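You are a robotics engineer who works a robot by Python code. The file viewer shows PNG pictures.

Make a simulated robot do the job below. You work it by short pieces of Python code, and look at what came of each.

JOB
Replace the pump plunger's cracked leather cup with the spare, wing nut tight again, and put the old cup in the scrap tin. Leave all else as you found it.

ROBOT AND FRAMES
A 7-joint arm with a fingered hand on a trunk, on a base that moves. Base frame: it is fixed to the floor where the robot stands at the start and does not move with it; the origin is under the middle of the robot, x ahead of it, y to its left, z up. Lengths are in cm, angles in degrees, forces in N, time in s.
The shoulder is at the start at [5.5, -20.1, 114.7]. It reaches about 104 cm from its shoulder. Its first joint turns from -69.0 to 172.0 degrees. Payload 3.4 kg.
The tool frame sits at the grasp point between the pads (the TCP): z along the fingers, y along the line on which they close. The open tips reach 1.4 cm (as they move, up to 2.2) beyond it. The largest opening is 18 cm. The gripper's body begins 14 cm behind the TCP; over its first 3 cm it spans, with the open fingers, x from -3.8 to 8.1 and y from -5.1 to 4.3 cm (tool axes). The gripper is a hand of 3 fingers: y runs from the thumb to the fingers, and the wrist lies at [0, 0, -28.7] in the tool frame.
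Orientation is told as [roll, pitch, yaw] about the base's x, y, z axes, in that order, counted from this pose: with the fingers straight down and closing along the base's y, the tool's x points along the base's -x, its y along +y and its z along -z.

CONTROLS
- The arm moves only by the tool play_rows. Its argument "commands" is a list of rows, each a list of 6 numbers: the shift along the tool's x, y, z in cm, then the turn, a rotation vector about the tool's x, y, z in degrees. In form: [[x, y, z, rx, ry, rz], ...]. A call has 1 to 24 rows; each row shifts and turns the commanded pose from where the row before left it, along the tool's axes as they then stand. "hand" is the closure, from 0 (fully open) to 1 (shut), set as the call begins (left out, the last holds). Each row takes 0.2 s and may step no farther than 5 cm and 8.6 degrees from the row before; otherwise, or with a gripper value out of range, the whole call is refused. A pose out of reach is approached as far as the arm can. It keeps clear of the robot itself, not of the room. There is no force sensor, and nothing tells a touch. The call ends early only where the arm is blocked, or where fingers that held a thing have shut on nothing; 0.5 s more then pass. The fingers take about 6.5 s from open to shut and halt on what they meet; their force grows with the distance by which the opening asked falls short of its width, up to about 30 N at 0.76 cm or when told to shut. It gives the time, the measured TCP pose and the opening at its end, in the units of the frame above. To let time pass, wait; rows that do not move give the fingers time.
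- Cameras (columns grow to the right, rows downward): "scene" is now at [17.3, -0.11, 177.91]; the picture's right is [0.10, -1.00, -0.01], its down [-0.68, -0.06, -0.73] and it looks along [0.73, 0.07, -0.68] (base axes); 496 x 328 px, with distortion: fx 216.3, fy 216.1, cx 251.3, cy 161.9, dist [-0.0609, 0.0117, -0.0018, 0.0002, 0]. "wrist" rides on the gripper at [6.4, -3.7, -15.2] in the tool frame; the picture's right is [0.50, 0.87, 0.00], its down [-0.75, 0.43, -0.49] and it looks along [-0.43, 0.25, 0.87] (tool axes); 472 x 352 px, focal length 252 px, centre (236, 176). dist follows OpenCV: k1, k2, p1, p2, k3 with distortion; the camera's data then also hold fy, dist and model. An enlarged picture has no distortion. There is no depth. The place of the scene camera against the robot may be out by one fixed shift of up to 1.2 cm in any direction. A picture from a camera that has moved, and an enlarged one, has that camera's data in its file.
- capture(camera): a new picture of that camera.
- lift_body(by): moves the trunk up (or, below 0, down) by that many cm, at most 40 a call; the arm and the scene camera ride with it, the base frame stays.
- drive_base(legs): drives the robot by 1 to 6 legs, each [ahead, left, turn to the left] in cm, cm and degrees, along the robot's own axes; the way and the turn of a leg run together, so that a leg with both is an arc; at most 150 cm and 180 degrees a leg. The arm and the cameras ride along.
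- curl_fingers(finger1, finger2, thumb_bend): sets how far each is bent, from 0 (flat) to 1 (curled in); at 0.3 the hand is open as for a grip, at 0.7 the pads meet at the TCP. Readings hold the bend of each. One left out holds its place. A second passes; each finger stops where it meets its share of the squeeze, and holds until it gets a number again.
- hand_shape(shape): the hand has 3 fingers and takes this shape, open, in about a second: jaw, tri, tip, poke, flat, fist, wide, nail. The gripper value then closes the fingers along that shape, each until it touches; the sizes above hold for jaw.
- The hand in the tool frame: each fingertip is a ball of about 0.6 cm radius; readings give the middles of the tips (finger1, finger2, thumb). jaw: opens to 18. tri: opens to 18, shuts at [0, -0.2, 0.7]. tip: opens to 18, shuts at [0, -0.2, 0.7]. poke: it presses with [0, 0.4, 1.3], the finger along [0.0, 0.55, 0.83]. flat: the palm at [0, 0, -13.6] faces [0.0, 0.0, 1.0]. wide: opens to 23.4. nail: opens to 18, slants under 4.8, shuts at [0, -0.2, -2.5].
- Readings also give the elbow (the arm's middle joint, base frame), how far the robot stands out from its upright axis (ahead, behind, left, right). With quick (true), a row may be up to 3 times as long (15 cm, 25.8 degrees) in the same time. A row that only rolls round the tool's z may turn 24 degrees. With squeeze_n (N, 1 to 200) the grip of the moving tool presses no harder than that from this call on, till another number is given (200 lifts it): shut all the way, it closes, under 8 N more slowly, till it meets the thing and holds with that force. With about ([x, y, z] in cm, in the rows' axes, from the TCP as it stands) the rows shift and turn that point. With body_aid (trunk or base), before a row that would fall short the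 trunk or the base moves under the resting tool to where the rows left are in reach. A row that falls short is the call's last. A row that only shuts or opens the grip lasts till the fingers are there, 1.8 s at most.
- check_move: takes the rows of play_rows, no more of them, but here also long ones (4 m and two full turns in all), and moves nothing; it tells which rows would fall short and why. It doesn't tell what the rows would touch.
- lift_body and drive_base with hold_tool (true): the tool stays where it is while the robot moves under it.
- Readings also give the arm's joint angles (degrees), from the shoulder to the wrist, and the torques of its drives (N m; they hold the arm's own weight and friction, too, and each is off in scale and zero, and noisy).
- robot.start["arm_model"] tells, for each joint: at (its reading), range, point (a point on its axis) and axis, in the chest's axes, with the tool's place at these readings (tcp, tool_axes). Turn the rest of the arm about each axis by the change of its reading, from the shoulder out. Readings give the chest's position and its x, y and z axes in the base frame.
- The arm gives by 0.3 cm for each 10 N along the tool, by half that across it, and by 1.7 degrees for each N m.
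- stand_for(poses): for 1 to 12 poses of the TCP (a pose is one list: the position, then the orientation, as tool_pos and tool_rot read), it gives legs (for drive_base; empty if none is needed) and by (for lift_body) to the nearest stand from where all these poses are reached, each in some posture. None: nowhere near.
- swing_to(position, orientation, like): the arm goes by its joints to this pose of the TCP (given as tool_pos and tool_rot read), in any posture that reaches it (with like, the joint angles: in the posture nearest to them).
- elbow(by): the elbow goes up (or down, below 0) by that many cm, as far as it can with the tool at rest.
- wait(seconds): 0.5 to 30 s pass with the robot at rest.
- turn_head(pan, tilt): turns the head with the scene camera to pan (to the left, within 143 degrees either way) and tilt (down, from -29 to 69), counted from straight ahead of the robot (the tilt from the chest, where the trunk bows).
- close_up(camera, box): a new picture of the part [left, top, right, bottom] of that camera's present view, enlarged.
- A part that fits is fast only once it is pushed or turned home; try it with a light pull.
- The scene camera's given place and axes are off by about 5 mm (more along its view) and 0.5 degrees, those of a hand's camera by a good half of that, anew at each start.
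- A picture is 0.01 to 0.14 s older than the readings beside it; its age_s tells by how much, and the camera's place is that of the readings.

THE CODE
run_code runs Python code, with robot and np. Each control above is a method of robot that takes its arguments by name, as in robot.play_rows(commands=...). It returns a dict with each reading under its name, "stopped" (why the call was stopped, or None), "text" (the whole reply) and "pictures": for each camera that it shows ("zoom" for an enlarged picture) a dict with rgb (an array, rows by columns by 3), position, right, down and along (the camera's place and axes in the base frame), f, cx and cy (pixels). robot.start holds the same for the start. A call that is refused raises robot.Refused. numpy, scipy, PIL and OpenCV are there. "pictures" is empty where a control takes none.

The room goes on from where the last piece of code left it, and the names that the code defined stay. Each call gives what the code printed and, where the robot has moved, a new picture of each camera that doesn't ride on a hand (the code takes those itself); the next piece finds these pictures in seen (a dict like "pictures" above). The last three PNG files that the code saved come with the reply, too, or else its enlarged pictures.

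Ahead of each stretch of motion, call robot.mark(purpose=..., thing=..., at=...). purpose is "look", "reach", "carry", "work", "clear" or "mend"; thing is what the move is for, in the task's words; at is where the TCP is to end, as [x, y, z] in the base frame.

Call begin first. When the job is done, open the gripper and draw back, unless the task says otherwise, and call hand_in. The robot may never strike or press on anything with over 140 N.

Request:
begin()

```text
The code runs in /workdir/runs/start0.
time_s: 0.0
tool_pos: [38.34, -35.74, 101.35]
tool_rot: [0.0, 0.1, 0.0]
opening: 17.97
shape: jaw
bend: [0.3, 0.3, 0.3]
fingertips: [[8.34, 4.84, 0.7], [-8.35, 4.81, 0.72], [0.03, -9.59, 0.64]]
joint angles: [85.3, 79.4, -51.2, 115.9, -79.5, 115.7, 128.1]
joint torques: [10.33, 1.1, 4.79, -1.48, 0.89, 0.03, -0.3]
elbow: [15.27, -57.58, 114.59]
trunk travel left (down, up): [-25.5, 28.8]
robot x, y, heading: [0.16, 0.28, 0.2]
stands out: [48.2, 25.5, 23.6, 65.8]
chest position: [3.81, -0.58, 114.83]
chest axes: [[0.9927, 0.0007, -0.1205], [0.0, 1.0, 0.0057], [0.1205, -0.0057, 0.9927]]
head pan, tilt: [5.5, 42.9]
at 0 s; pictures: scene
```

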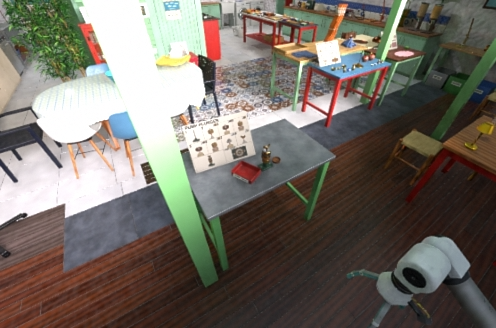

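```python
print(robot.start.keys())
for k,v in robot.start.items():
    if k not in('pictures',): print(k, v)
p=robot.start['pictures']['scene']
print({k:v for k,v in p.items() if k!='rgb'})
a=robot.close_up(camera='scene',box=[175,100,275,180])
b=robot.close_up(camera='scene',box=[225,135,300,190])
c=robot.close_up(camera='scene',box=[150,90,350,290])
```

```text
dict_keys(['stopped', 'text', 'time_s', 'tool_pos', 'tool_rot', 'opening', 'shape', 'bend', 'fingertips', 'joint angles', 'joint torques', 'elbow', 'trunk travel left (down, up)', 'robot x, y, heading', 'stands out', 'chest position', 'chest axes', 'head pan, tilt', 'pictures', 'arm_model'])
stopped None
text time_s: 0.0
tool_pos: [38.34, -35.74, 101.35]
tool_rot: [0.0, 0.1, 0.0]
opening: 17.97
shape: jaw
bend: [0.3, 0.3, 0.3]
fingertips: [[8.34, 4.84, 0.7], [-8.35, 4.81, 0.72], [0.03, -9.59, 0.64]]
joint angles: [85.3, 79.4, -51.2, 115.9, -79.5, 115.7, 128.1]
joint torques: [10.33, 1.1, 4.79, -1.48, 0.89, 0.03, -0.3]
elbow: [15.27, -57.58, 114.59]
trunk travel left (down, up): [-25.5, 28.8]
robot x, y, heading: [0.16, 0.28, 0.2]
stands out: [48.2, 25.5, 23.6, 65.8]
chest position: [3.81, -0.58, 114.83]
chest axes: [[0.9927, 0.0007, -0.1205], [0.0, 1.0, 0.0057], [0.1205, -0.0057, 0.9927]]
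head pan, tilt: [5.5, 42.9]
time_s 0.0
tool_pos [38.34, -35.74, 101.35]
tool_rot [0.0, 0.1, 0.0]
opening 17.97
shape jaw
bend [0.3, 0.3, 0.3]
fingertips [[8.34, 4.84, 0.7], [-8.35, 4.81, 0.72], [0.03, -9.59, 0.64]]
joint angles [85.3, 79.4, -51.2, 115.9, -79.5, 115.7, 128.1]
joint torques [10.33, 1.1, 4.79, -1.48, 0.89, 0.03, -0.3]
elbow [15.27, -57.58, 114.59]
trunk travel left (down, up) [-25.5, 28.8]
robot x, y, heading [0.16, 0.28, 0.2]
stands out [48.2, 25.5, 23.6, 65.8]
chest position [3.81, -0.58, 114.83]
chest axes [[0.9927, 0.0007, -0.1205], [0.0, 1.0, 0.0057], [0.1205, -0.0057, 0.9927]]
head pan, tilt [5.5, 42.9]
arm_model {'at': [85.33, 79.4, -51.2, 115.91, -79.52, 115.68, 128.11], 'range': [[-66.0, 170.0], [-23.0, 147.0], [-147.0, 147.0], [2.0, 144.0], [-164.0, 164.0], [-115.0, 115.0], [-172.0, 172.0]], 'point': [[1.7, -11.95, 0.1], [1.69, -19.44, 0.15], [3.8, -30.79, 0.04], [11.34, -56.8, 1.61], [20.41, -53.06, 8.18], [32.09, -34.29, 19.95], [32.76, -34.35, 14.49]], 'axis': [[-0.0007, -1.0, 0.0057], [-0.079, -0.0056, -0.9969], [0.1827, -0.9831, -0.009], [-0.5525, -0.1102, 0.8262], [0.6516, 0.5609, 0.5106], [-0.6115, 0.7868, -0.0839], [0.1221, -0.011, -0.9925]], 'slides': [False, False, False, False, False, False, False], 'tcp': [35.6, -34.61, -8.55], 'tool_axes': [[-0.9925, 0.0, -0.1221], [0.0013, 0.9999, -0.0109], [0.1221, -0.011, -0.9925]]}
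{'position': array([ 1.7300e+01, -1.1000e-01,  1.7791e+02]), 'right': array([ 0.0959, -0.9954, -0.0059]), 'down': array([-0.6789, -0.061 , -0.7317]), 'along': array([ 0.728 ,  0.0742, -0.6816]), 'f': 216.3, 'cx': 251.3, 'cy': 161.9, 'fy': 216.1, 'dist': array([-0.0609,  0.0117, -0.0018,  0.0002,  0.    ]), 'model': 'radial', 'age_s': 0.052}
at 0 s; pictures: 002_zoom.png, 003_zoom.png, 004_zoom.png
```

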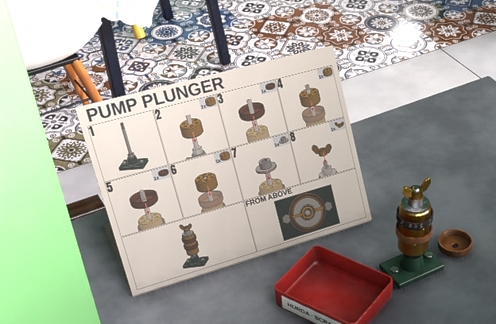

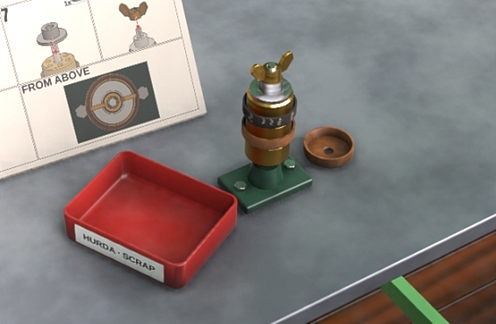

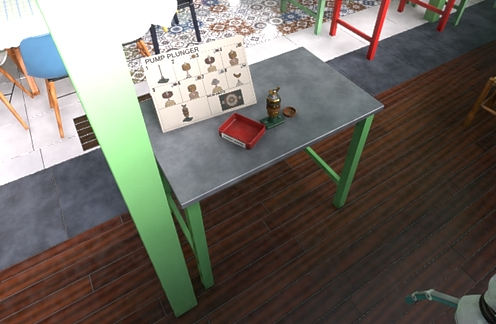

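```python
from PIL import Image
import cv2
def zoom(cam,box,name=None,scale=2):
    r=robot.close_up(camera=cam,box=[float(x) for x in box])
    p=r['pictures']['zoom']
    if name:
        im=Image.fromarray(p['rgb']); im=im.resize((im.width*scale,im.height*scale),Image.BICUBIC); im.save(name)
    return p
z1=zoom('scene',[186,108,258,175],'a.png')
z2=zoom('scene',[252,140,288,174],'b.png')
print({k:v for k,v in z2.items() if k!='rgb'},z2['rgb'].shape)
```

```text
{'position': array([ 1.7300e+01, -1.1000e-01,  1.7791e+02]), 'right': array([ 0.0959, -0.9954, -0.0059]), 'down': array([-0.6789, -0.061 , -0.7317]), 'along': array([ 0.728 ,  0.0742, -0.6816]), 'f': 2057.8, 'cx': 69.5, 'cy': 209.0, 'age_s': 0.052} (324, 496, 3)
at 0 s; pictures: a.png, b.png
```

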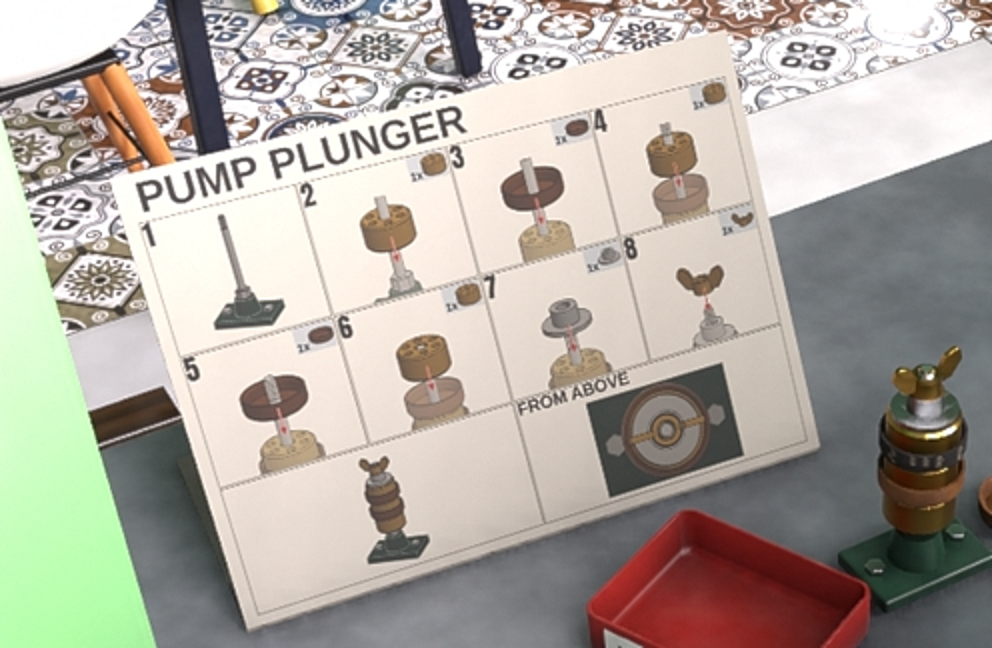

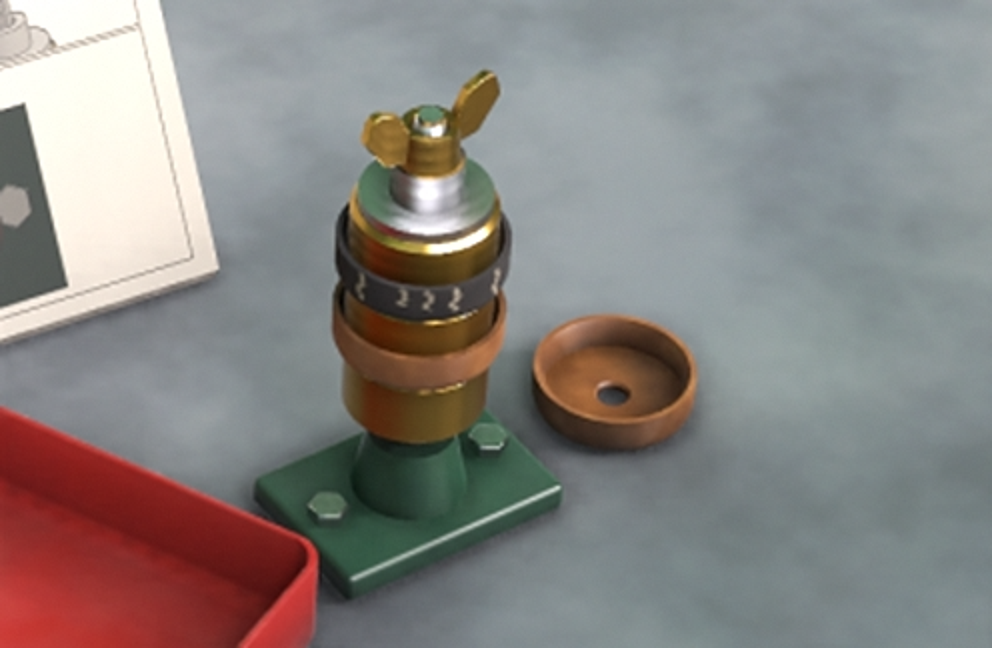

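```python
def ray(p,u,v):
    if 'dist' in p:
        K=np.array([[p['f'],0,p['cx']],[0,p.get('fy',p['f']),p['cy']],[0,0,1]])
        x,y=cv2.undistortPoints(np.array([[[u,v]]],float),K,np.array(p['dist'],float))[0,0]
    else:
        x=(u-p['cx'])/p['f'];y=(v-p['cy'])/p['f']
    d=np.array(p['along'])+x*np.array(p['right'])+y*np.array(p['down'])
    return np.array(p['position'],float),d/np.linalg.norm(d)
def onz(p,u,v,z):
    o,d=ray(p,u,v); return o+d*(z-o[2])/d[2]
def proj(p,X):
    X=np.atleast_2d(np.array(X,float))-np.array(p['position'])
    z=X@np.array(p['along']);x=X@np.array(p['right'])/z;y=X@np.array(p['down'])/z
    if 'dist' in p:
        k1,k2,p1,p2,k3=p['dist'];r2=x*x+y*y;s=1+k1*r2+k2*r2*r2+k3*r2**3
        x,y=x*s+2*p1*x*y+p2*(r2+2*x*x),y*s+p1*(r2+2*y*y)+2*p2*x*y
    return np.stack([p['cx']+p['f']*x,p['cy']+p.get('fy',p['f'])*y],1)
z3=zoom('scene',[150,100,350,300],'a.png')
S0=robot.start['pictures']['scene']
for n,(u,v) in dict(legFL=(225,269),legFR=(308,220),pillar1=(205,287),pillar2=(218,281)).items(): print(n,onz(S0,u,v,0))
for z in (70,75,80,85):
    print(z,[onz(S0,u,v,z).round(1) for u,v in [(208,219),(336,156),(284,119),(266,165),(276,160),(246,173)]])
```

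```text
legFL [80.53947722 28.1164637   0.        ]
legFR [132.06992902 -41.6142432    0.        ]
pillar1 [65.70761959 40.81215303  0.        ]
pillar2 [71.00869414 31.86554552  0.        ]
70 [array([82.4, 31.8, 70. ]), array([144.8, -51.7,  70. ]), array([193.7, -13.1,  70. ]), array([130.2,   0.8,  70. ]), array([136.2,  -6.3,  70. ]), array([121. ,  14.2,  70. ])]
75 [array([79.3, 30.3, 75. ]), array([138.9, -49.3,  75. ]), array([185.5, -12.5,  75. ]), array([125. ,   0.7,  75. ]), array([130.7,  -6.1,  75. ]), array([116.2,  13.6,  75. ])]
80 [array([76.3, 28.8, 80. ]), array([133. , -46.9,  80. ]), array([177.4, -11.9,  80. ]), array([119.8,   0.7,  80. ]), array([125.2,  -5.8,  80. ]), array([111.4,  12.9,  80. ])]
85 [array([73.3, 27.4, 85. ]), array([127.1, -44.5,  85. ]), array([169.2, -11.3,  85. ]), array([114.5,   0.6,  85. ]), array([119.7,  -5.5,  85. ]), array([106.6,  12.2,  85. ])]
at 0 s; pictures: a.png
```

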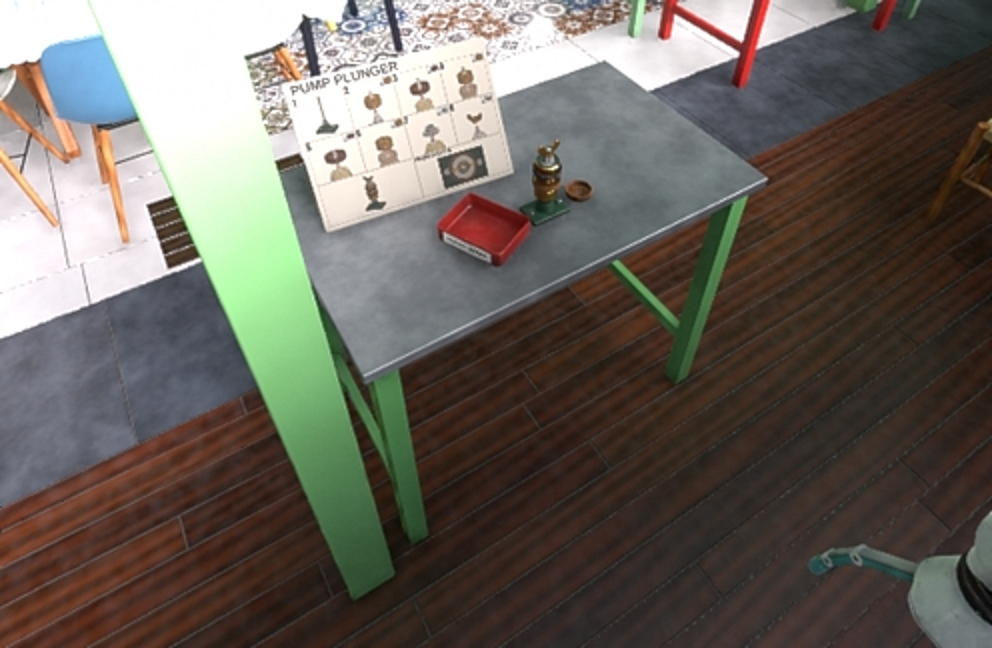

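```python
th=np.radians(36.8)
P=np.array([120.5,0.7])
fw=np.array([np.cos(th),np.sin(th)]);lf=np.array([-np.sin(th),np.cos(th)])
goal=P-58*fw+15*lf
h=th/2
v=np.array([[np.cos(h),np.sin(h)],[-np.sin(h),np.cos(h)]])@goal/(np.sin(h)/h)
print(goal,v)
zA=zoom('scene',[225,135,300,190]); zB=z2
tp=goal+38.3*fw-35.7*lf
robot.mark(purpose='reach',thing='pump plunger',at=[float(tp[0]),float(tp[1]),101.3])
r=robot.drive_base(legs=[[float(v[0]),float(v[1]),36.6]])
print(r['text'])
r=robot.turn_head(pan=-15,tilt=58)
print(r['text'])
```

```text
[ 65.07222651 -22.03239815] [ 55.74420256 -42.16706192]
time_s: 3.8
tool_pos: [44.51, -37.06, 101.57]
tool_rot: [0.1, 0.2, 2.8]
opening: 17.97
shape: jaw
bend: [0.3, 0.3, 0.3]
fingertips: [[8.34, 4.84, 0.7], [-8.35, 4.81, 0.72], [0.03, -9.59, 0.64]]
joint angles: [85.3, 79.4, -51.2, 115.9, -79.5, 115.7, 128.1]
joint torques: [10.16, 1.48, 4.9, -1.56, 0.93, 0.0, -0.32]
elbow: [22.41, -59.72, 114.66]
trunk travel left (down, up): [-25.5, 28.8]
robot x, y, heading: [4.46, -3.09, 2.9]
stands out: [48.2, 28.9, 26.7, 65.8]
chest position: [8.26, -3.68, 114.92]
chest axes: [[0.9915, 0.0491, -0.1205], [-0.0487, 0.9988, 0.0057], [0.1206, 0.0002, 0.9927]]
head pan, tilt: [5.5, 42.9]
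stopped in leg 1: the robot was blocked (the scanner: something stands in the base's way); the commanded pose is now the measured one
time_s: 5.0
tool_pos: [44.51, -37.06, 101.57]
tool_rot: [0.1, 0.2, 2.8]
opening: 17.97
shape: jaw
bend: [0.3, 0.3, 0.3]
fingertips: [[8.34, 4.84, 0.7], [-8.35, 4.81, 0.72], [0.03, -9.59, 0.64]]
joint angles: [85.3, 79.4, -51.2, 115.9, -79.5, 115.7, 128.1]
joint torques: [10.33, 1.11, 4.9, -1.35, 0.93, 0.02, -0.3]
elbow: [22.41, -59.72, 114.66]
trunk travel left (down, up): [-25.5, 28.8]
robot x, y, heading: [4.46, -3.09, 2.9]
stands out: [48.2, 28.9, 26.7, 65.8]
chest position: [8.26, -3.68, 114.92]
chest axes: [[0.9915, 0.0491, -0.1205], [-0.0487, 0.9988, 0.0057], [0.1206, 0.0002, 0.9927]]
head pan, tilt: [-15.0, 57.9]
at 5 s; pictures: scene, 008_zoom.png
```

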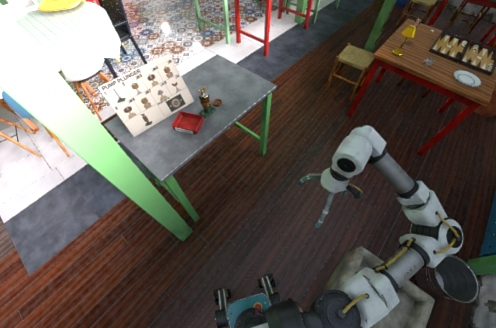

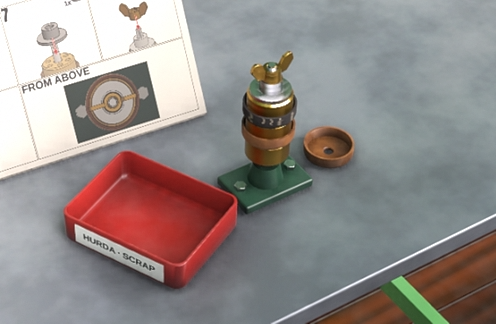

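```python
S1=seen['scene']
print({k:v for k,v in S1.items() if k!='rgb'})
z=zoom('scene',[200,170,496,328],'a.png')
for n,(u,v) in dict(a=(355,247),b=(326,285),c=(434,298),d=(418,327),e=(345,256),wheelR=(268,277),wheelL=(220,291),wr2=(277,293)).items(): print(n,[onz(S1,u,v,zz).round(1) for zz in (0,10,20)])
```

```text
{'position': array([ 19.94,  -5.38, 175.62]), 'right': array([-0.2107, -0.9775, -0.0049]), 'down': array([-0.83  ,  0.1815, -0.5274]), 'along': array([ 0.5165, -0.1071, -0.8496]), 'f': 216.3, 'cx': 251.3, 'cy': 161.9, 'fy': 216.1, 'dist': array([-0.0609,  0.0117, -0.0018,  0.0002,  0.    ]), 'model': 'radial', 'age_s': 0.048}
a [array([ 32.7, -90.1,   0. ]), array([ 32. , -85.3,  10. ]), array([ 31.3, -80.4,  20. ])]
b [array([ 13.1, -58. ,   0. ]), array([ 13.4, -55. ,  10. ]), array([ 13.8, -52. ,  20. ])]
c [array([ -13.6, -130.8,    0. ]), array([ -11.7, -123.7,   10. ]), array([  -9.8, -116.5,   20. ])]
d [array([ -26. , -109.6,    0. ]), array([ -23.4, -103.7,   10. ]), array([-20.7, -97.7,  20. ])]
e [array([ 28.4, -79.6,   0. ]), array([ 27.9, -75.4,  10. ]), array([ 27.4, -71.2,  20. ])]
wheelR [array([ 27.5, -18.6,   0. ]), array([ 27. , -17.8,  10. ]), array([ 26.6, -17.1,  20. ])]
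wheelL [array([25.8, 17. ,  0. ]), array([25.4, 15.7, 10. ]), array([25.1, 14.4, 20. ])]
wr2 [array([ 16. , -22.2,   0. ]), array([ 16.3, -21.3,  10. ]), array([ 16.5, -20.3,  20. ])]
at 5 s; pictures: a.png
```

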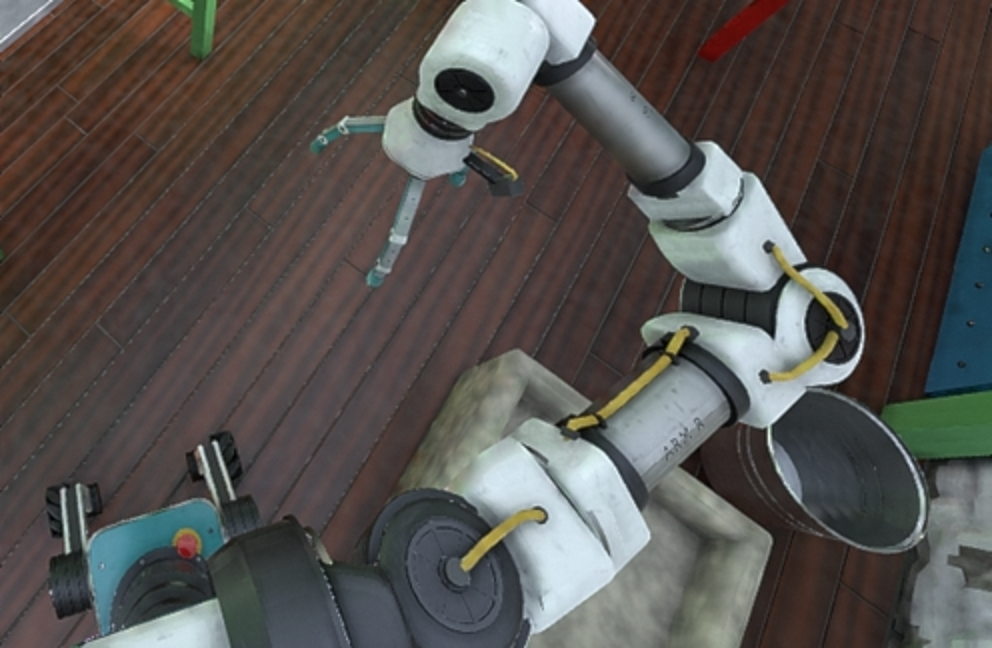

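```python
x0,y0,h0=r['robot x, y, heading']
h0r=np.radians(h0)
p1=np.array([x0,y0])+28*np.array([np.cos(h0r),np.sin(h0r)])
dth=np.radians(36.8-h0);h=h0r+dth/2
v=np.array([[np.cos(h),np.sin(h)],[-np.sin(h),np.cos(h)]])@(goal-p1)/(np.sin(dth/2)/(dth/2))
print(v)
robot.mark(purpose='reach',thing='pump plunger',at=[float(tp[0]),float(tp[1]),101.3])
r=robot.drive_base(legs=[[28,0,0],[float(v[0]),float(v[1]),float(36.8-h0)]])
print(r['text'])
```

```text
[ 24.1458723  -30.68087697]
time_s: 7.4
tool_pos: [45.42, -37.0, 101.49]
tool_rot: [0.1, 0.2, 2.8]
opening: 17.97
shape: jaw
bend: [0.3, 0.3, 0.3]
fingertips: [[8.34, 4.84, 0.7], [-8.35, 4.81, 0.72], [0.03, -9.59, 0.64]]
joint angles: [85.3, 79.4, -51.2, 115.9, -79.5, 115.7, 128.1]
joint torques: [10.3, 0.77, 4.72, -1.41, 0.93, 0.03, -0.31]
elbow: [23.23, -59.67, 114.48]
trunk travel left (down, up): [-25.5, 28.8]
robot x, y, heading: [5.45, -2.96, 2.9]
stands out: [48.2, 28.8, 26.7, 65.8]
chest position: [9.24, -3.5, 114.88]
chest axes: [[0.9915, 0.049, -0.1205], [-0.0487, 0.9988, 0.0057], [0.1206, 0.0002, 0.9927]]
head pan, tilt: [-15.0, 58.0]
stopped in leg 1: the robot was blocked (the scanner: something stands in the base's way); the commanded pose is now the measured one
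at 7 s; pictures: scene
```

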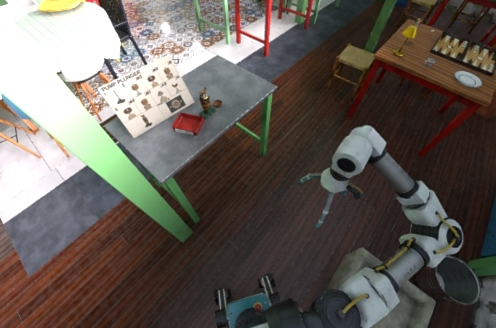

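```python
S1=seen['scene']
z=zoom('scene',[160,210,340,328],'a.png')
im=z['rgb'].astype(float)/255
Image.fromarray((im**0.55*255).astype(np.uint8)).resize((992,648),Image.BICUBIC).save('a.png')
for n,(u,v) in dict(a=(355,247),c=(434,298),d=(418,327),e=(342,256),f=(320,290),g=(306,305)).items(): print(n,[onz(S1,u,v,zz).round(1) for zz in (0,30,45,60)])
```

```text
a [array([ 33.6, -90. ,   0. ]), array([ 31.5, -75.6,  30. ]), array([ 30.4, -68.3,  45. ]), array([ 29.3, -61.1,  60. ])]
c [array([ -12.7, -130.8,    0. ]), array([  -7. , -109.3,   30. ]), array([ -4.1, -98.6,  45. ]), array([ -1.2, -87.9,  60. ])]
d [array([ -25.1, -109.5,    0. ]), array([-17.2, -91.7,  30. ]), array([-13.3, -82.8,  45. ]), array([ -9.4, -73.9,  60. ])]
e [array([ 29.8, -77.3,   0. ]), array([ 28.3, -65. ,  30. ]), array([ 27.5, -58.9,  45. ]), array([ 26.8, -52.7,  60. ])]
f [array([ 11.9, -52.6,   0. ]), array([ 13.5, -44.5,  30. ]), array([ 14.2, -40.5,  45. ]), array([ 15. , -36.4,  60. ])]
g [array([  5.4, -39.8,   0. ]), array([  8. , -33.9,  30. ]), array([  9.4, -31. ,  45. ]), array([ 10.7, -28. ,  60. ])]
at 7 s; pictures: a.png
```

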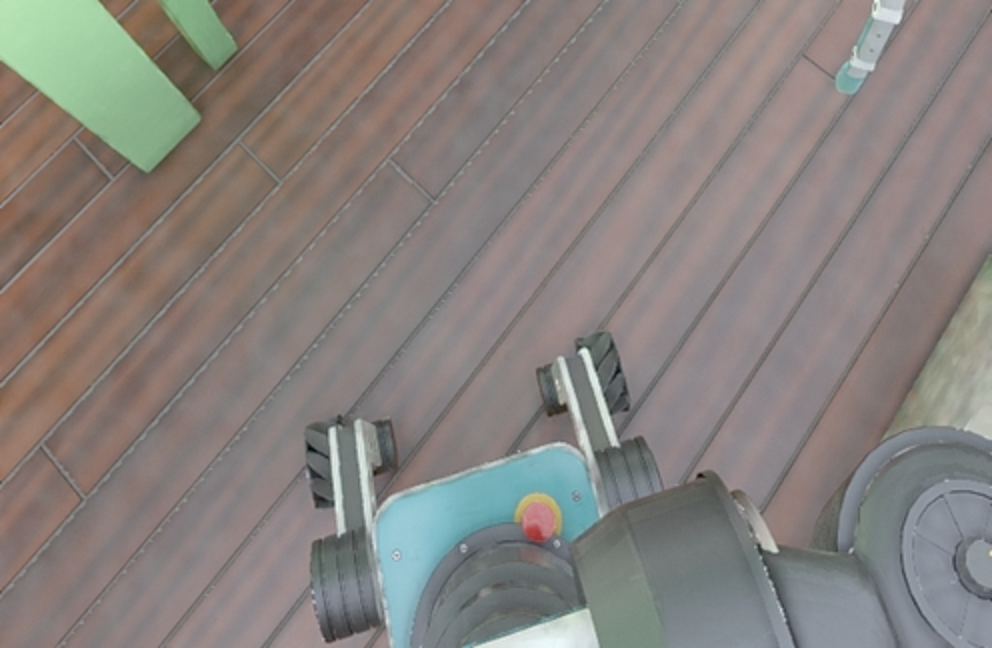

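```python
x0,y0,h0=r['robot x, y, heading']
h0r=np.radians(h0)
f0=np.array([np.cos(h0r),np.sin(h0r)]);l0=np.array([-f0[1],f0[0]])
p1=np.array([x0,y0])+34*f0+7*l0
dth=np.radians(36.8-h0);h=h0r+dth/2
v=np.array([[np.cos(h),np.sin(h)],[-np.sin(h),np.cos(h)]])@(goal-p1)/(np.sin(dth/2)/(dth/2))
print(p1,v)
robot.mark(purpose='reach',thing='pump plunger',at=[float(tp[0]),float(tp[1]),101.3])
r=robot.drive_base(legs=[[0,7,0],[34,0,0],[float(v[0]),float(v[1]),float(36.8-h0)]])
print(r['text'])
```

```text
[39.05230756  5.75119546] [ 15.26140919 -35.4834293 ]
time_s: 12.8
tool_pos: [116.58, -28.39, 101.53]
tool_rot: [0.1, 0.1, 36.0]
opening: 17.97
shape: jaw
bend: [0.3, 0.3, 0.3]
fingertips: [[8.34, 4.84, 0.7], [-8.35, 4.81, 0.72], [0.03, -9.59, 0.64]]
joint angles: [85.3, 79.4, -51.2, 115.9, -79.4, 115.7, 128.1]
joint torques: [10.15, 1.52, 4.75, -1.67, 0.87, -0.07, -0.33]
elbow: [110.46, -59.65, 114.83]
trunk travel left (down, up): [-25.5, 28.8]
robot x, y, heading: [64.62, -21.62, 35.6]
stands out: [48.2, 27.6, 26.7, 65.8]
chest position: [67.93, -20.18, 114.83]
chest axes: [[0.8022, 0.5847, -0.1205], [-0.5884, 0.8085, 0.0057], [0.1008, 0.0663, 0.9927]]
head pan, tilt: [-15.0, 58.0]
at 13 s; pictures: scene
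```

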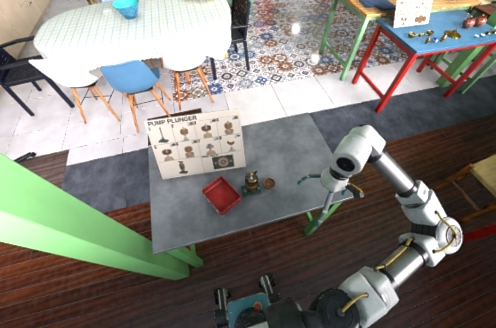

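```python
S2=seen['scene']
print({k:v for k,v in S2.items() if k!='rgb'})
zC=zoom('scene',[232,164,284,200],'a.png')
zD=zoom('scene',[142,105,252,182],'b.png')
zE=zoom('scene',[140,120,350,260],'c.png')
```

```text
{'position': array([ 78.57, -15.42, 175.62]), 'right': array([ 0.3597, -0.9331, -0.0049]), 'down': array([-0.7937, -0.3032, -0.5273]), 'along': array([ 0.4906,  0.1935, -0.8496]), 'f': 216.3, 'cx': 251.3, 'cy': 161.9, 'fy': 216.1, 'dist': array([-0.0609,  0.0117, -0.0018,  0.0002,  0.    ]), 'model': 'radial', 'age_s': 0.055}
at 13 s; pictures: a.png, b.png, c.png
```

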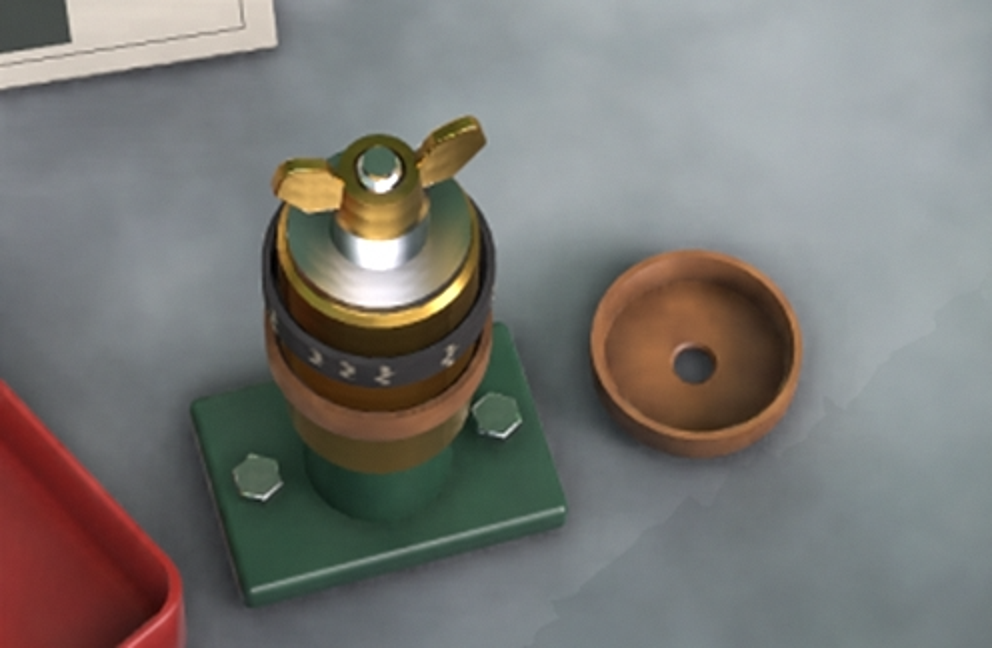

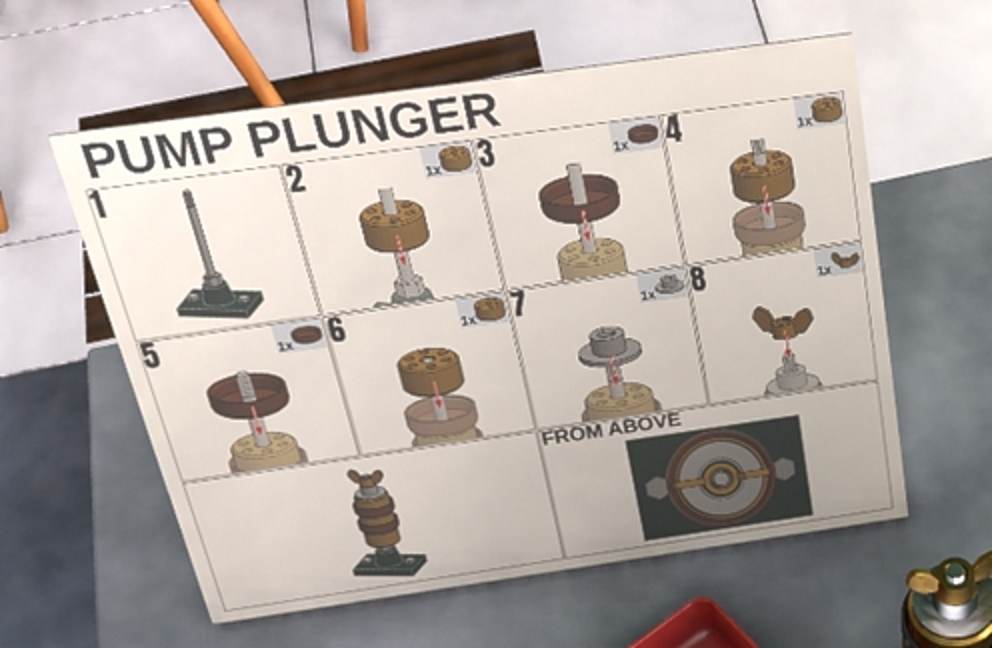

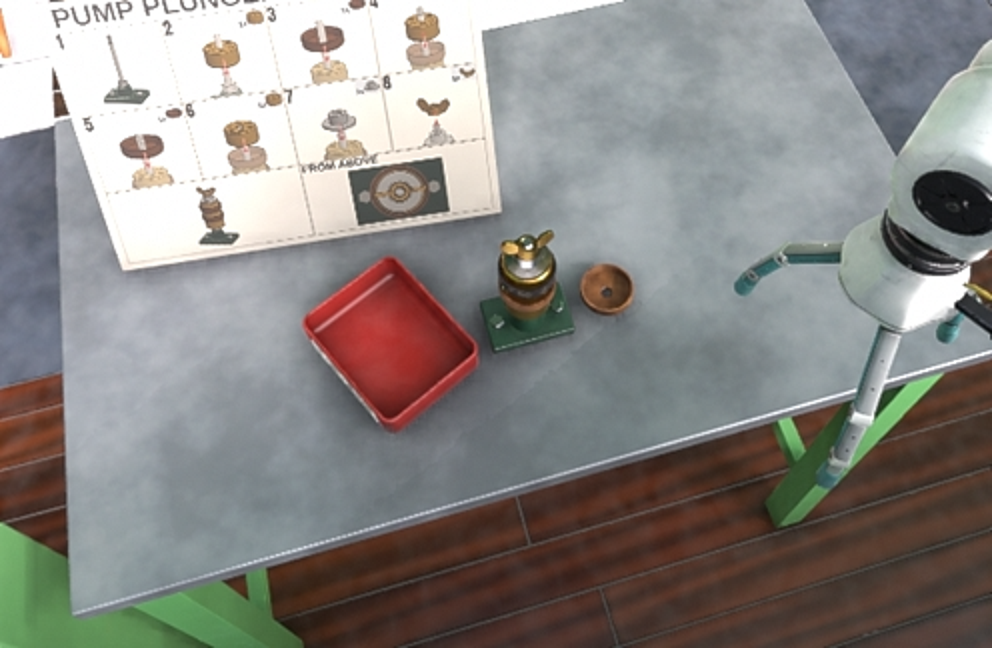

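```python
from scipy.spatial.transform import Rotation as Rot
from scipy.optimize import least_squares
def tri(obs):
    A=np.zeros((3,3));b=np.zeros(3);rs=[]
    for p,u,v in obs:
        o,d=ray(p,u,v);M=np.eye(3)-np.outer(d,d);A+=M;b+=M@o;rs.append((o,M))
    X=np.linalg.solve(A,b)
    return X.round(2),[round(float(np.linalg.norm(M@(X-o))),2) for o,M in rs]
pts=dict(tip=((429,113),(379,162)),hole=((613,394),(694,364)),bl=((327,503),(257,475)),br=((488,434),(497,412)),fl=((352,598),(248,606)),fr=((562,505),(565,525)),wingR=((492,73),(474,119)))
for n,(a,b) in pts.items(): print(n,tri([(z2,a[0]/2,a[1]/2),(zC,b[0]/2,b[1]/2)]))
R0=np.diag([-1.,1,-1])
def Rof(rot): return Rot.from_euler('xyz',rot,degrees=True).as_matrix()@R0
def tips(r): return np.array(r['tool_pos'])+np.array(r['fingertips'])@Rof(r['tool_rot']).T
zF=zoom('scene',[285,170,375,232])
im=cv2.resize(zF['rgb'],None,fx=2,fy=2,interpolation=cv2.INTER_CUBIC)
for q in proj(zF,tips(r)): print(q*2); cv2.circle(im,(int(q[0]*2),int(q[1]*2)),3,(255,0,0),-1)
Image.fromarray(im).save('a.png')
w=robot.capture(camera='wrist'); W0=w['pictures']['wrist']
print({k:v for k,v in W0.items() if k!='rgb'})
Image.fromarray(W0['rgb']).resize((944,704),Image.BICUBIC).save('b.png')
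print(w['text'])
```

```text
tip (array([119.47,   0.83,  96.11]), [0.19, 0.19])
hole (array([125.28,  -6.14,  79.29]), [0.21, 0.21])
bl (array([117.28,   3.54,  80.81]), [0.19, 0.19])
br (array([121.37,  -1.78,  80.64]), [0.2, 0.2])
fl (array([114.21,   2.54,  79.48]), [0.12, 0.12])
fr (array([119.5 ,  -4.44,  79.27]), [0.19, 0.19])
wingR (array([121.02,  -1.02,  96.67]), [0.13, 0.13])
[373.53452037 535.45414558]
[190.22748831 112.50675781]
[640.77482222 217.28562936]
{'position': array([113.56, -35.09, 116.81]), 'right': array([-0.9135,  0.4069,  0.0028]), 'down': array([0.3557, 0.7952, 0.491 ]), 'along': array([ 0.1975,  0.4495, -0.8712]), 'f': 252.2, 'cx': 236.0, 'cy': 176.0, 'age_s': 0.05}
taken
at 13 s; pictures: a.png, b.png
```

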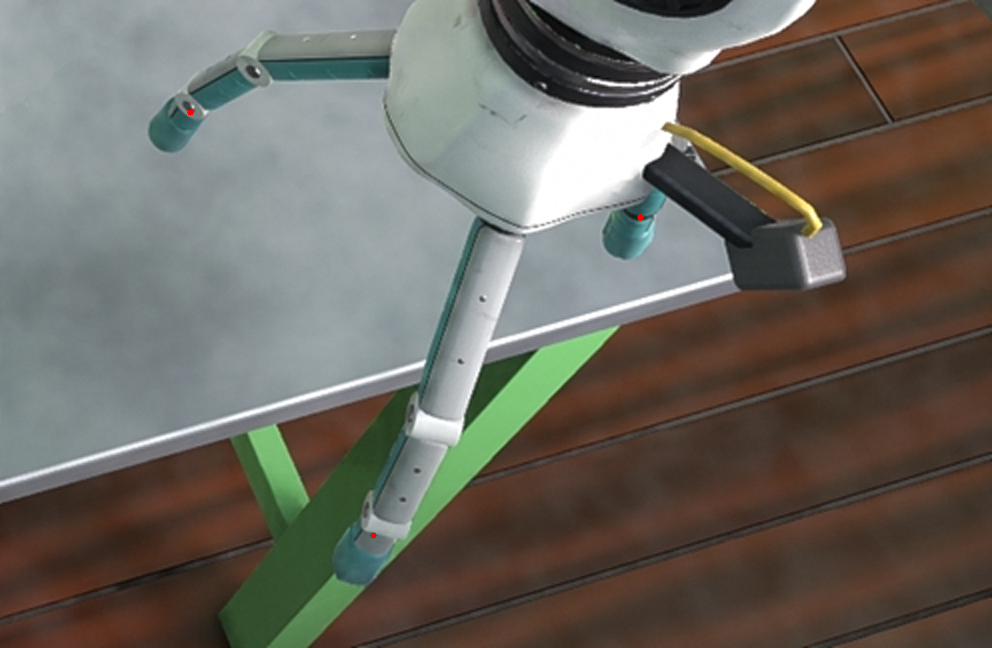

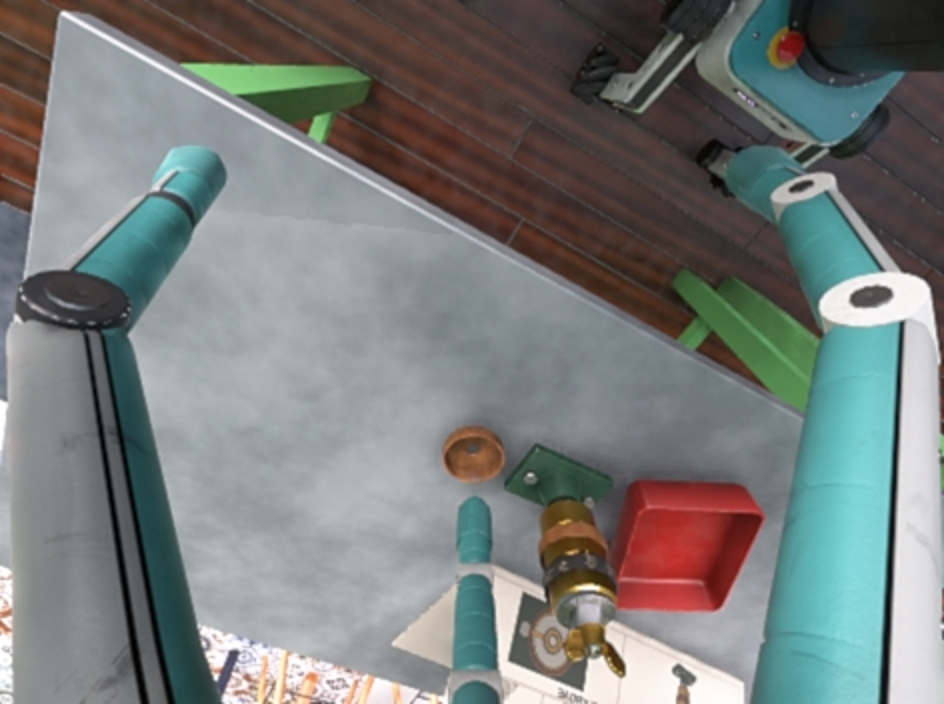

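```python
wA=zoom('wrist',[215,205,385,345],'a.png')
wB=zoom('wrist',[245,268,345,343],'b.png')
im=cv2.resize(W0['rgb'],None,fx=2,fy=2,interpolation=cv2.INTER_CUBIC)
for q in proj(W0,tips(r)): print(q*2); cv2.circle(im,(int(q[0]*2),int(q[1]*2)),3,(255,0,0),-1)
Image.fromarray(im).save('c.png')
for p in (wA,wB): print({k:v for k,v in p.items() if k!='rgb'},p['rgb'].shape)
rA=r
```

```text
[747.45595421 164.83975049]
[470.11106972 509.02454725]
[192.6089655  164.65334236]
{'position': array([113.56, -35.09, 116.81]), 'right': array([-0.9135,  0.4069,  0.0028]), 'down': array([0.3557, 0.7952, 0.491 ]), 'along': array([ 0.1975,  0.4495, -0.8712]), 'f': 634.0, 'cx': 75.1, 'cy': -72.9, 'age_s': 0.05} (352, 472, 3)
{'position': array([113.56, -35.09, 116.81]), 'right': array([-0.9135,  0.4069,  0.0028]), 'down': array([0.3557, 0.7952, 0.491 ]), 'along': array([ 0.1975,  0.4495, -0.8712]), 'f': 1183.4, 'cx': -40.9, 'cy': -431.8, 'age_s': 0.05} (352, 472, 3)
at 13 s; pictures: a.png, b.png, c.png
```

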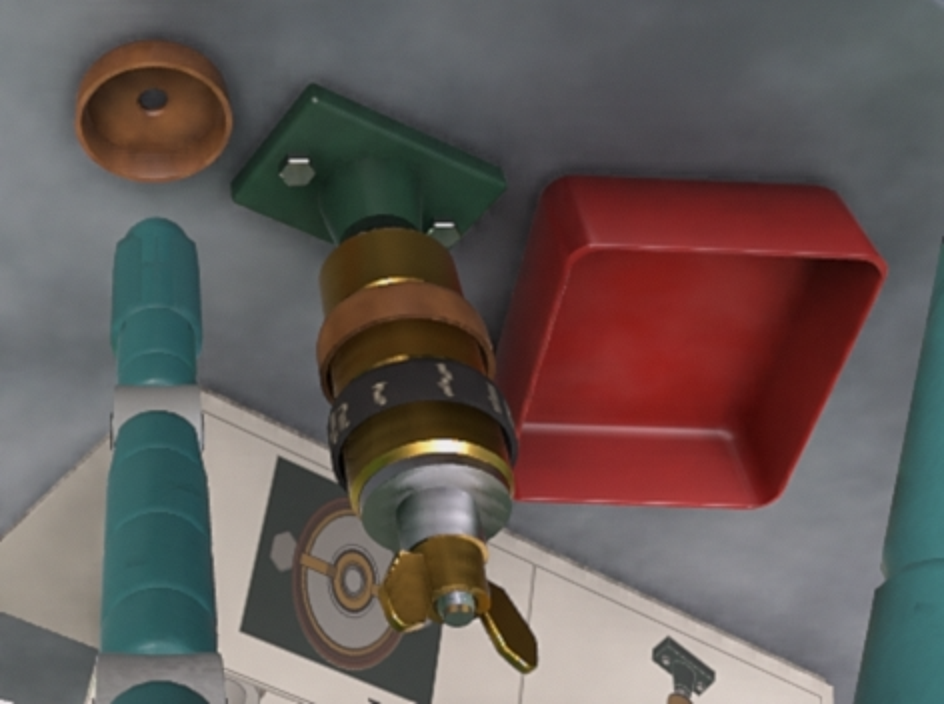

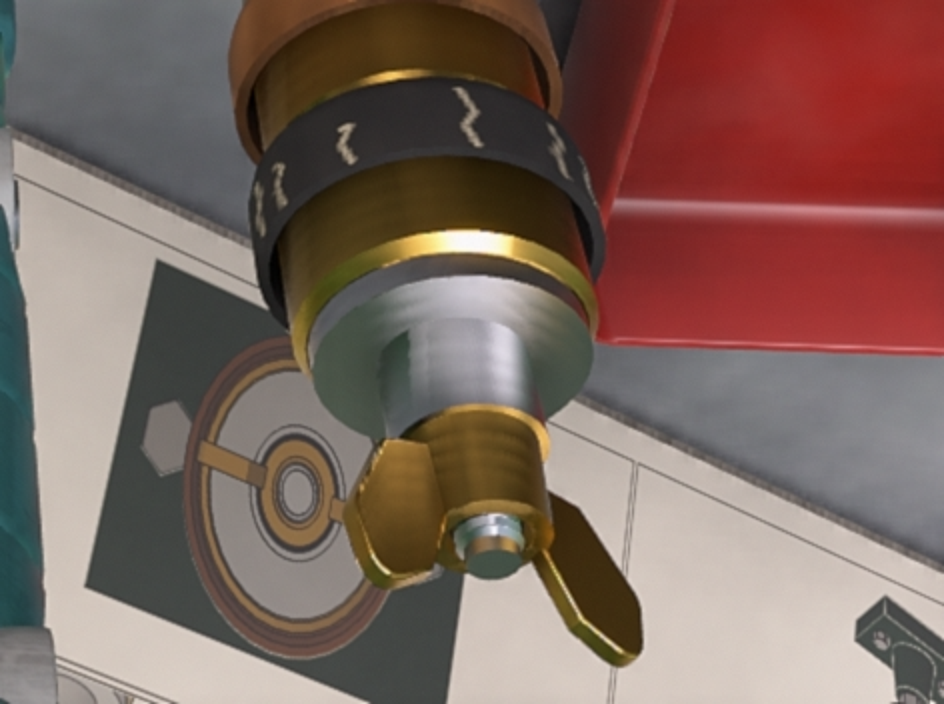

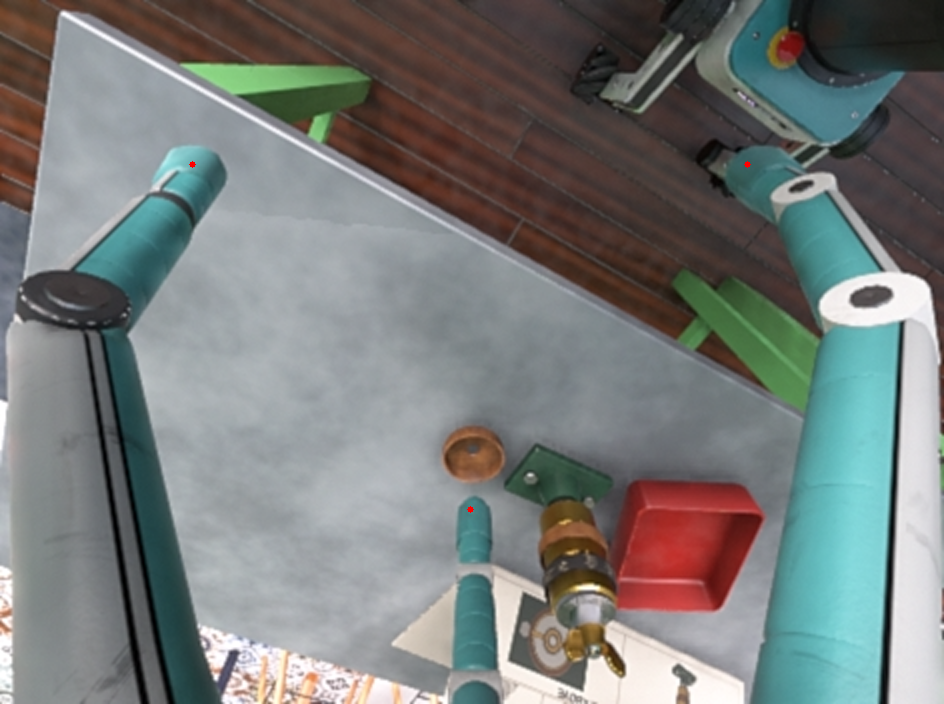

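```python
def corr(p,c):
    q=dict(p);M=np.stack([p['right'],p['down'],p['along']],1)
    q['position']=np.array(p['position'])+M@c[:3]
    M=M@Rot.from_rotvec(np.radians(c[3:6])).as_matrix()
    q['right'],q['down'],q['along']=M.T
    return q
wp=dict(tip=(wB,493,564),hole=(wA,152,101),br=(wA,297,173),bl=(wA,443,235),fr=(wA,313,84),fl=(wA,502,167))
ft=np.array([(356,568),(167,137),(625,243)])/2
fw_=np.array([(754,167),(474,510),(196,166)])/2
names=list(wp)
def res(x):
    cs,cw=x[:6],x[6:12];X=x[12:].reshape(-1,3);o=[]
    o+=list(cs[:3]/0.8)+list(cs[3:]/0.4)+list(cw[:3]/0.2)+list(cw[3:]/0.2)
    o+=list(((proj(corr(zF,cs),tips(rA))-ft)/2).ravel())
    o+=list(((proj(corr(W0,cw),tips(rA))-fw_)/1.5).ravel())
    for n,Xi in zip(names,X):
        o+=list((proj(corr(z2,cs),Xi)[0]-np.array(pts[n][0])/2)/4)
        o+=list((proj(corr(zC,cs),Xi)[0]-np.array(pts[n][1])/2)/1.5)
        p,u,v=wp[n];o+=list((proj(corr(p,cw),Xi)[0]-np.array([u,v])/2)/1.5)
    return np.array(o)
x0=np.r_[np.zeros(12),np.concatenate([tri([(z2,pts[n][0][0]/2,pts[n][0][1]/2),(zC,pts[n][1][0]/2,pts[n][1][1]/2)])[0] for n in names])]
s=least_squares(res,x0);print(s.cost,s.x[:12].round(2));
for n,X in zip(names,s.x[12:].reshape(-1,3)):print(n,X.round(2))
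CS,CW=s.x[:6],s.x[6:12]
AX=s.x[12:14].copy();ZT=s.x[14]
def circ(c,z,rad,n=90):
    t=np.linspace(0,2*np.pi,n);return np.stack([c[0]+rad*np.cos(t),c[1]+rad*np.sin(t),np.full(n,z)],1)
def draw(p,curves,name,scale=2,pts_=()):
    im=cv2.resize(p['rgb'],None,fx=scale,fy=scale,interpolation=cv2.INTER_CUBIC)
    cols=[(255,0,0),(0,255,0),(0,128,255),(255,0,255),(0,255,255),(255,255,0)]
    for i,c in enumerate(curves):
        for q in proj(p,c)*scale:
            if abs(q).max()<5000: cv2.circle(im,(int(round(q[0])),int(round(q[1]))),1,cols[i%6],-1)
    for X in pts_:
        q=proj(p,X)[0]*scale; cv2.drawMarker(im,(int(round(q[0])),int(round(q[1]))),(255,0,0),cv2.MARKER_CROSS,12,1)
    Image.fromarray(im).save(name)
def fitcirc(obs,c,z0,r0,free=False):
    def rs(x):
        cc=x[2:4] if free else c
        return np.concatenate([[np.linalg.norm(onz(p,u/2,v/2,x[0])[:2]-cc)-x[1] for u,v in uv] for p,uv in obs])
    s=least_squares(rs,[z0,r0]+(list(c) if free else []));return s.x.round(2),np.abs(s.fun).max().round(2)
B=corr(wB,CW);C=corr(zC,CS);A=corr(wA,CW)
print('washer top',fitcirc([(B,[(313,372),(350,310),(450,277),(550,297),(594,355),(570,402),(345,425)])],AX,93,2))
print('brass top outer',fitcirc([(B,[(293,335),(340,272),(455,230),(560,258),(598,315)])],AX,93,2))
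print('old cup top',fitcirc([(B,[(272,255),(340,182),(450,155),(550,180),(606,250)])],AX,91,2.5))
print('old cup bottom',fitcirc([(B,[(262,160),(330,100),(430,77),(530,100),(575,140)])],AX,90,2.5))
print('collar base',fitcirc([(B,[(381,360),(410,328),(455,318),(505,328),(528,352)])],AX,93,1))
print('nut base',fitcirc([(B,[(408,435),(440,410),(480,404),(525,414),(549,445)])],AX,94,1))
print('nut top',fitcirc([(B,[(440,535),(460,508),(495,500),(535,510),(553,535)])],AX,95,1))
print('spare rim',fitcirc([(A,[(77,120),(110,72),(155,62),(205,76),(232,122),(200,168),(155,181),(105,165)]),(C,[(590,345),(625,275),(697,250),(770,278),(802,345),(770,415),(697,441),(622,412)])],np.array([125.5,-6.5]),80,2.7,True))
```

```text
2.8138064750346703 [ 0.55 -0.44  0.55  0.31  0.2  -0.04 -0.13 -0.06  0.05 -0.   -0.05  0.02]
tip [1.2022e+02 3.0000e-02 9.7060e+01]
hole [126.12  -6.87  80.41]
br [122.22  -2.55  81.73]
bl [118.26   2.74  81.7 ]
fr [120.41  -5.17  80.38]
fl [115.3    1.83  80.22]
washer top (array([94.02,  2.18]), np.float64(0.03))
brass top outer (array([93.43,  2.39]), np.float64(0.1))
old cup top (array([92.36,  2.75]), np.float64(0.12))
old cup bottom (array([90.91,  2.78]), np.float64(0.06))
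collar base (array([94.01,  1.17]), np.float64(0.06))
nut base (array([93.08,  3.2 ]), np.float64(1.02))
nut top (array([94.9 ,  2.75]), np.float64(0.76))
spare rim (array([ 81.65,   2.82, 126.07,  -6.87]), np.float64(0.11))
at 13 s; pictures: none, as the robot has not moved
```

```python
def fitcirc(obs,c,z0,r0,free=False,fixz=False,fixr=False,sc=2):
    def unpack(x):
        x=list(x);z=z0 if fixz else x.pop(0);rr=r0 if fixr else x.pop(0);cc=x if free else c
        return z,rr,np.array(cc)
    def rs(x):
        z,rr,cc=unpack(x);o=[]
        for p,uv in obs:
            q=proj(p,circ(cc,z,rr,721))
            t=np.gradient(q,axis=0);t/=np.linalg.norm(t,axis=1)[:,None]
            for u,v in uv:
                d=np.array([u,v])/sc-q;i=np.argmin((d**2).sum(1));o.append(d[i,0]*t[i,1]-d[i,1]*t[i,0])
        return np.array(o)
    x0=([] if fixz else [z0])+([] if fixr else [r0])+(list(c) if free else [])
    s=least_squares(lambda d:rs(np.array(x0)+d),np.zeros(len(x0)));z,rr,cc=unpack(np.array(x0)+s.x)
    return dict(z=round(float(z),2),r=round(float(rr),3),c=cc.round(3),err=round(float(np.abs(s.fun).max()),1))
print('washer top',fitcirc([(B,[(313,372),(350,310),(450,277),(550,297),(594,355),(570,402),(345,425)])],AX,94,2))
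print('nut base',fitcirc([(B,[(408,435),(440,410),(480,404),(525,414),(549,445)])],AX,95.3,1))
print('nut top',fitcirc([(B,[(440,535),(460,508),(495,500),(535,510),(553,535)])],AX,96.5,1))
print('wing tips',tri([(B,622,662),(C,474/2,119/2)]) if 0 else '',tri([(B,385/2,585/2),(C,474/2,119/2)]),tri([(B,622/2,663/2),(C,287/2,163/2)]))
print(tri([(B,348/2,512/2),(C,484/2,141/2)]),tri([(B,641/2,610/2),(C,274/2,187/2)]))
cs_=[circ(AX,94.02,2.18),circ(AX,92.36,2.75),circ(AX,90.91,2.78),circ(AX,95.3,1.15),circ(AX,96.5,0.9),circ(AX,97.06,0.38)]
draw(B,cs_,'a.png');draw(C,cs_+[circ([126.07,-6.87],81.65,2.82)],'b.png')
AM=robot.start['arm_model']
def fk(q,rd,all_=False):
    R=np.eye(3);t=np.zeros(3);P=[]
    for i in range(7):
        a=np.array(AM['axis'][i]);p=np.array(AM['point'][i])
        P.append(R@p+t)
        Ri=Rot.from_rotvec(a/np.linalg.norm(a)*np.radians(q[i]-AM['at'][i])).as_matrix()
        t=R@(p-Ri@p)+t;R=R@Ri
    Cx=np.array(rd['chest axes']).T;c=np.array(rd['chest position'])
    pos=c+Cx@(R@np.array(AM['tcp'])+t);Rt=Cx@R@np.array(AM['tool_axes']).T
    if all_: return pos,Rt,[c+Cx@p for p in P]
    return pos,Rt
print(fk(r['joint angles'],r,True),r['tool_pos'],Rof(r['tool_rot']).round(3))
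```

```text
washer top {'z': 94.02, 'r': 2.176, 'c': array([1.20225e+02, 3.40000e-02]), 'err': 1.0}
nut base {'z': 95.42, 'r': 1.176, 'c': array([1.20225e+02, 3.40000e-02]), 'err': 2.6}
nut top {'z': 96.73, 'r': 0.903, 'c': array([1.20225e+02, 3.40000e-02]), 'err': 5.2}
wing tips  (array([121.48,  -1.82,  98.06]), [0.07, 0.07]) (array([119.03,   1.82,  97.84]), [0.02, 0.02])
(array([121.69,  -2.04,  97.04]), [0.04, 0.04]) (array([118.64,   2.02,  97.13]), [0.07, 0.07])
(array([115.93307752, -27.91845361, 101.85189809]), array([[-8.07949752e-01, -5.89153120e-01,  1.97983752e-03],
       [-5.89155260e-01,  8.07913323e-01, -3.38273508e-03],
       [ 3.75559855e-04, -3.93003020e-03, -1.00003796e+00]]), [array([ 76.3352  , -28.840955, 114.656305]), array([ 80.73933731, -34.89914959, 114.66445401]), array([ 89.09904961, -42.84933282, 114.23521722]), array([110.6103886 , -59.36553522, 114.7329108 ]), array([116.35198386, -50.6024149 , 120.17829621]), array([115.87070378, -27.82023596, 130.56885459]), array([115.8799272 , -27.83942724, 125.06759858])]) [116.58, -28.39, 101.53] [[-0.809 -0.588 -0.002]
 [-0.588  0.809  0.   ]
 [ 0.002  0.002 -1.   ]]
at 13 s; pictures: a.png, b.png
```

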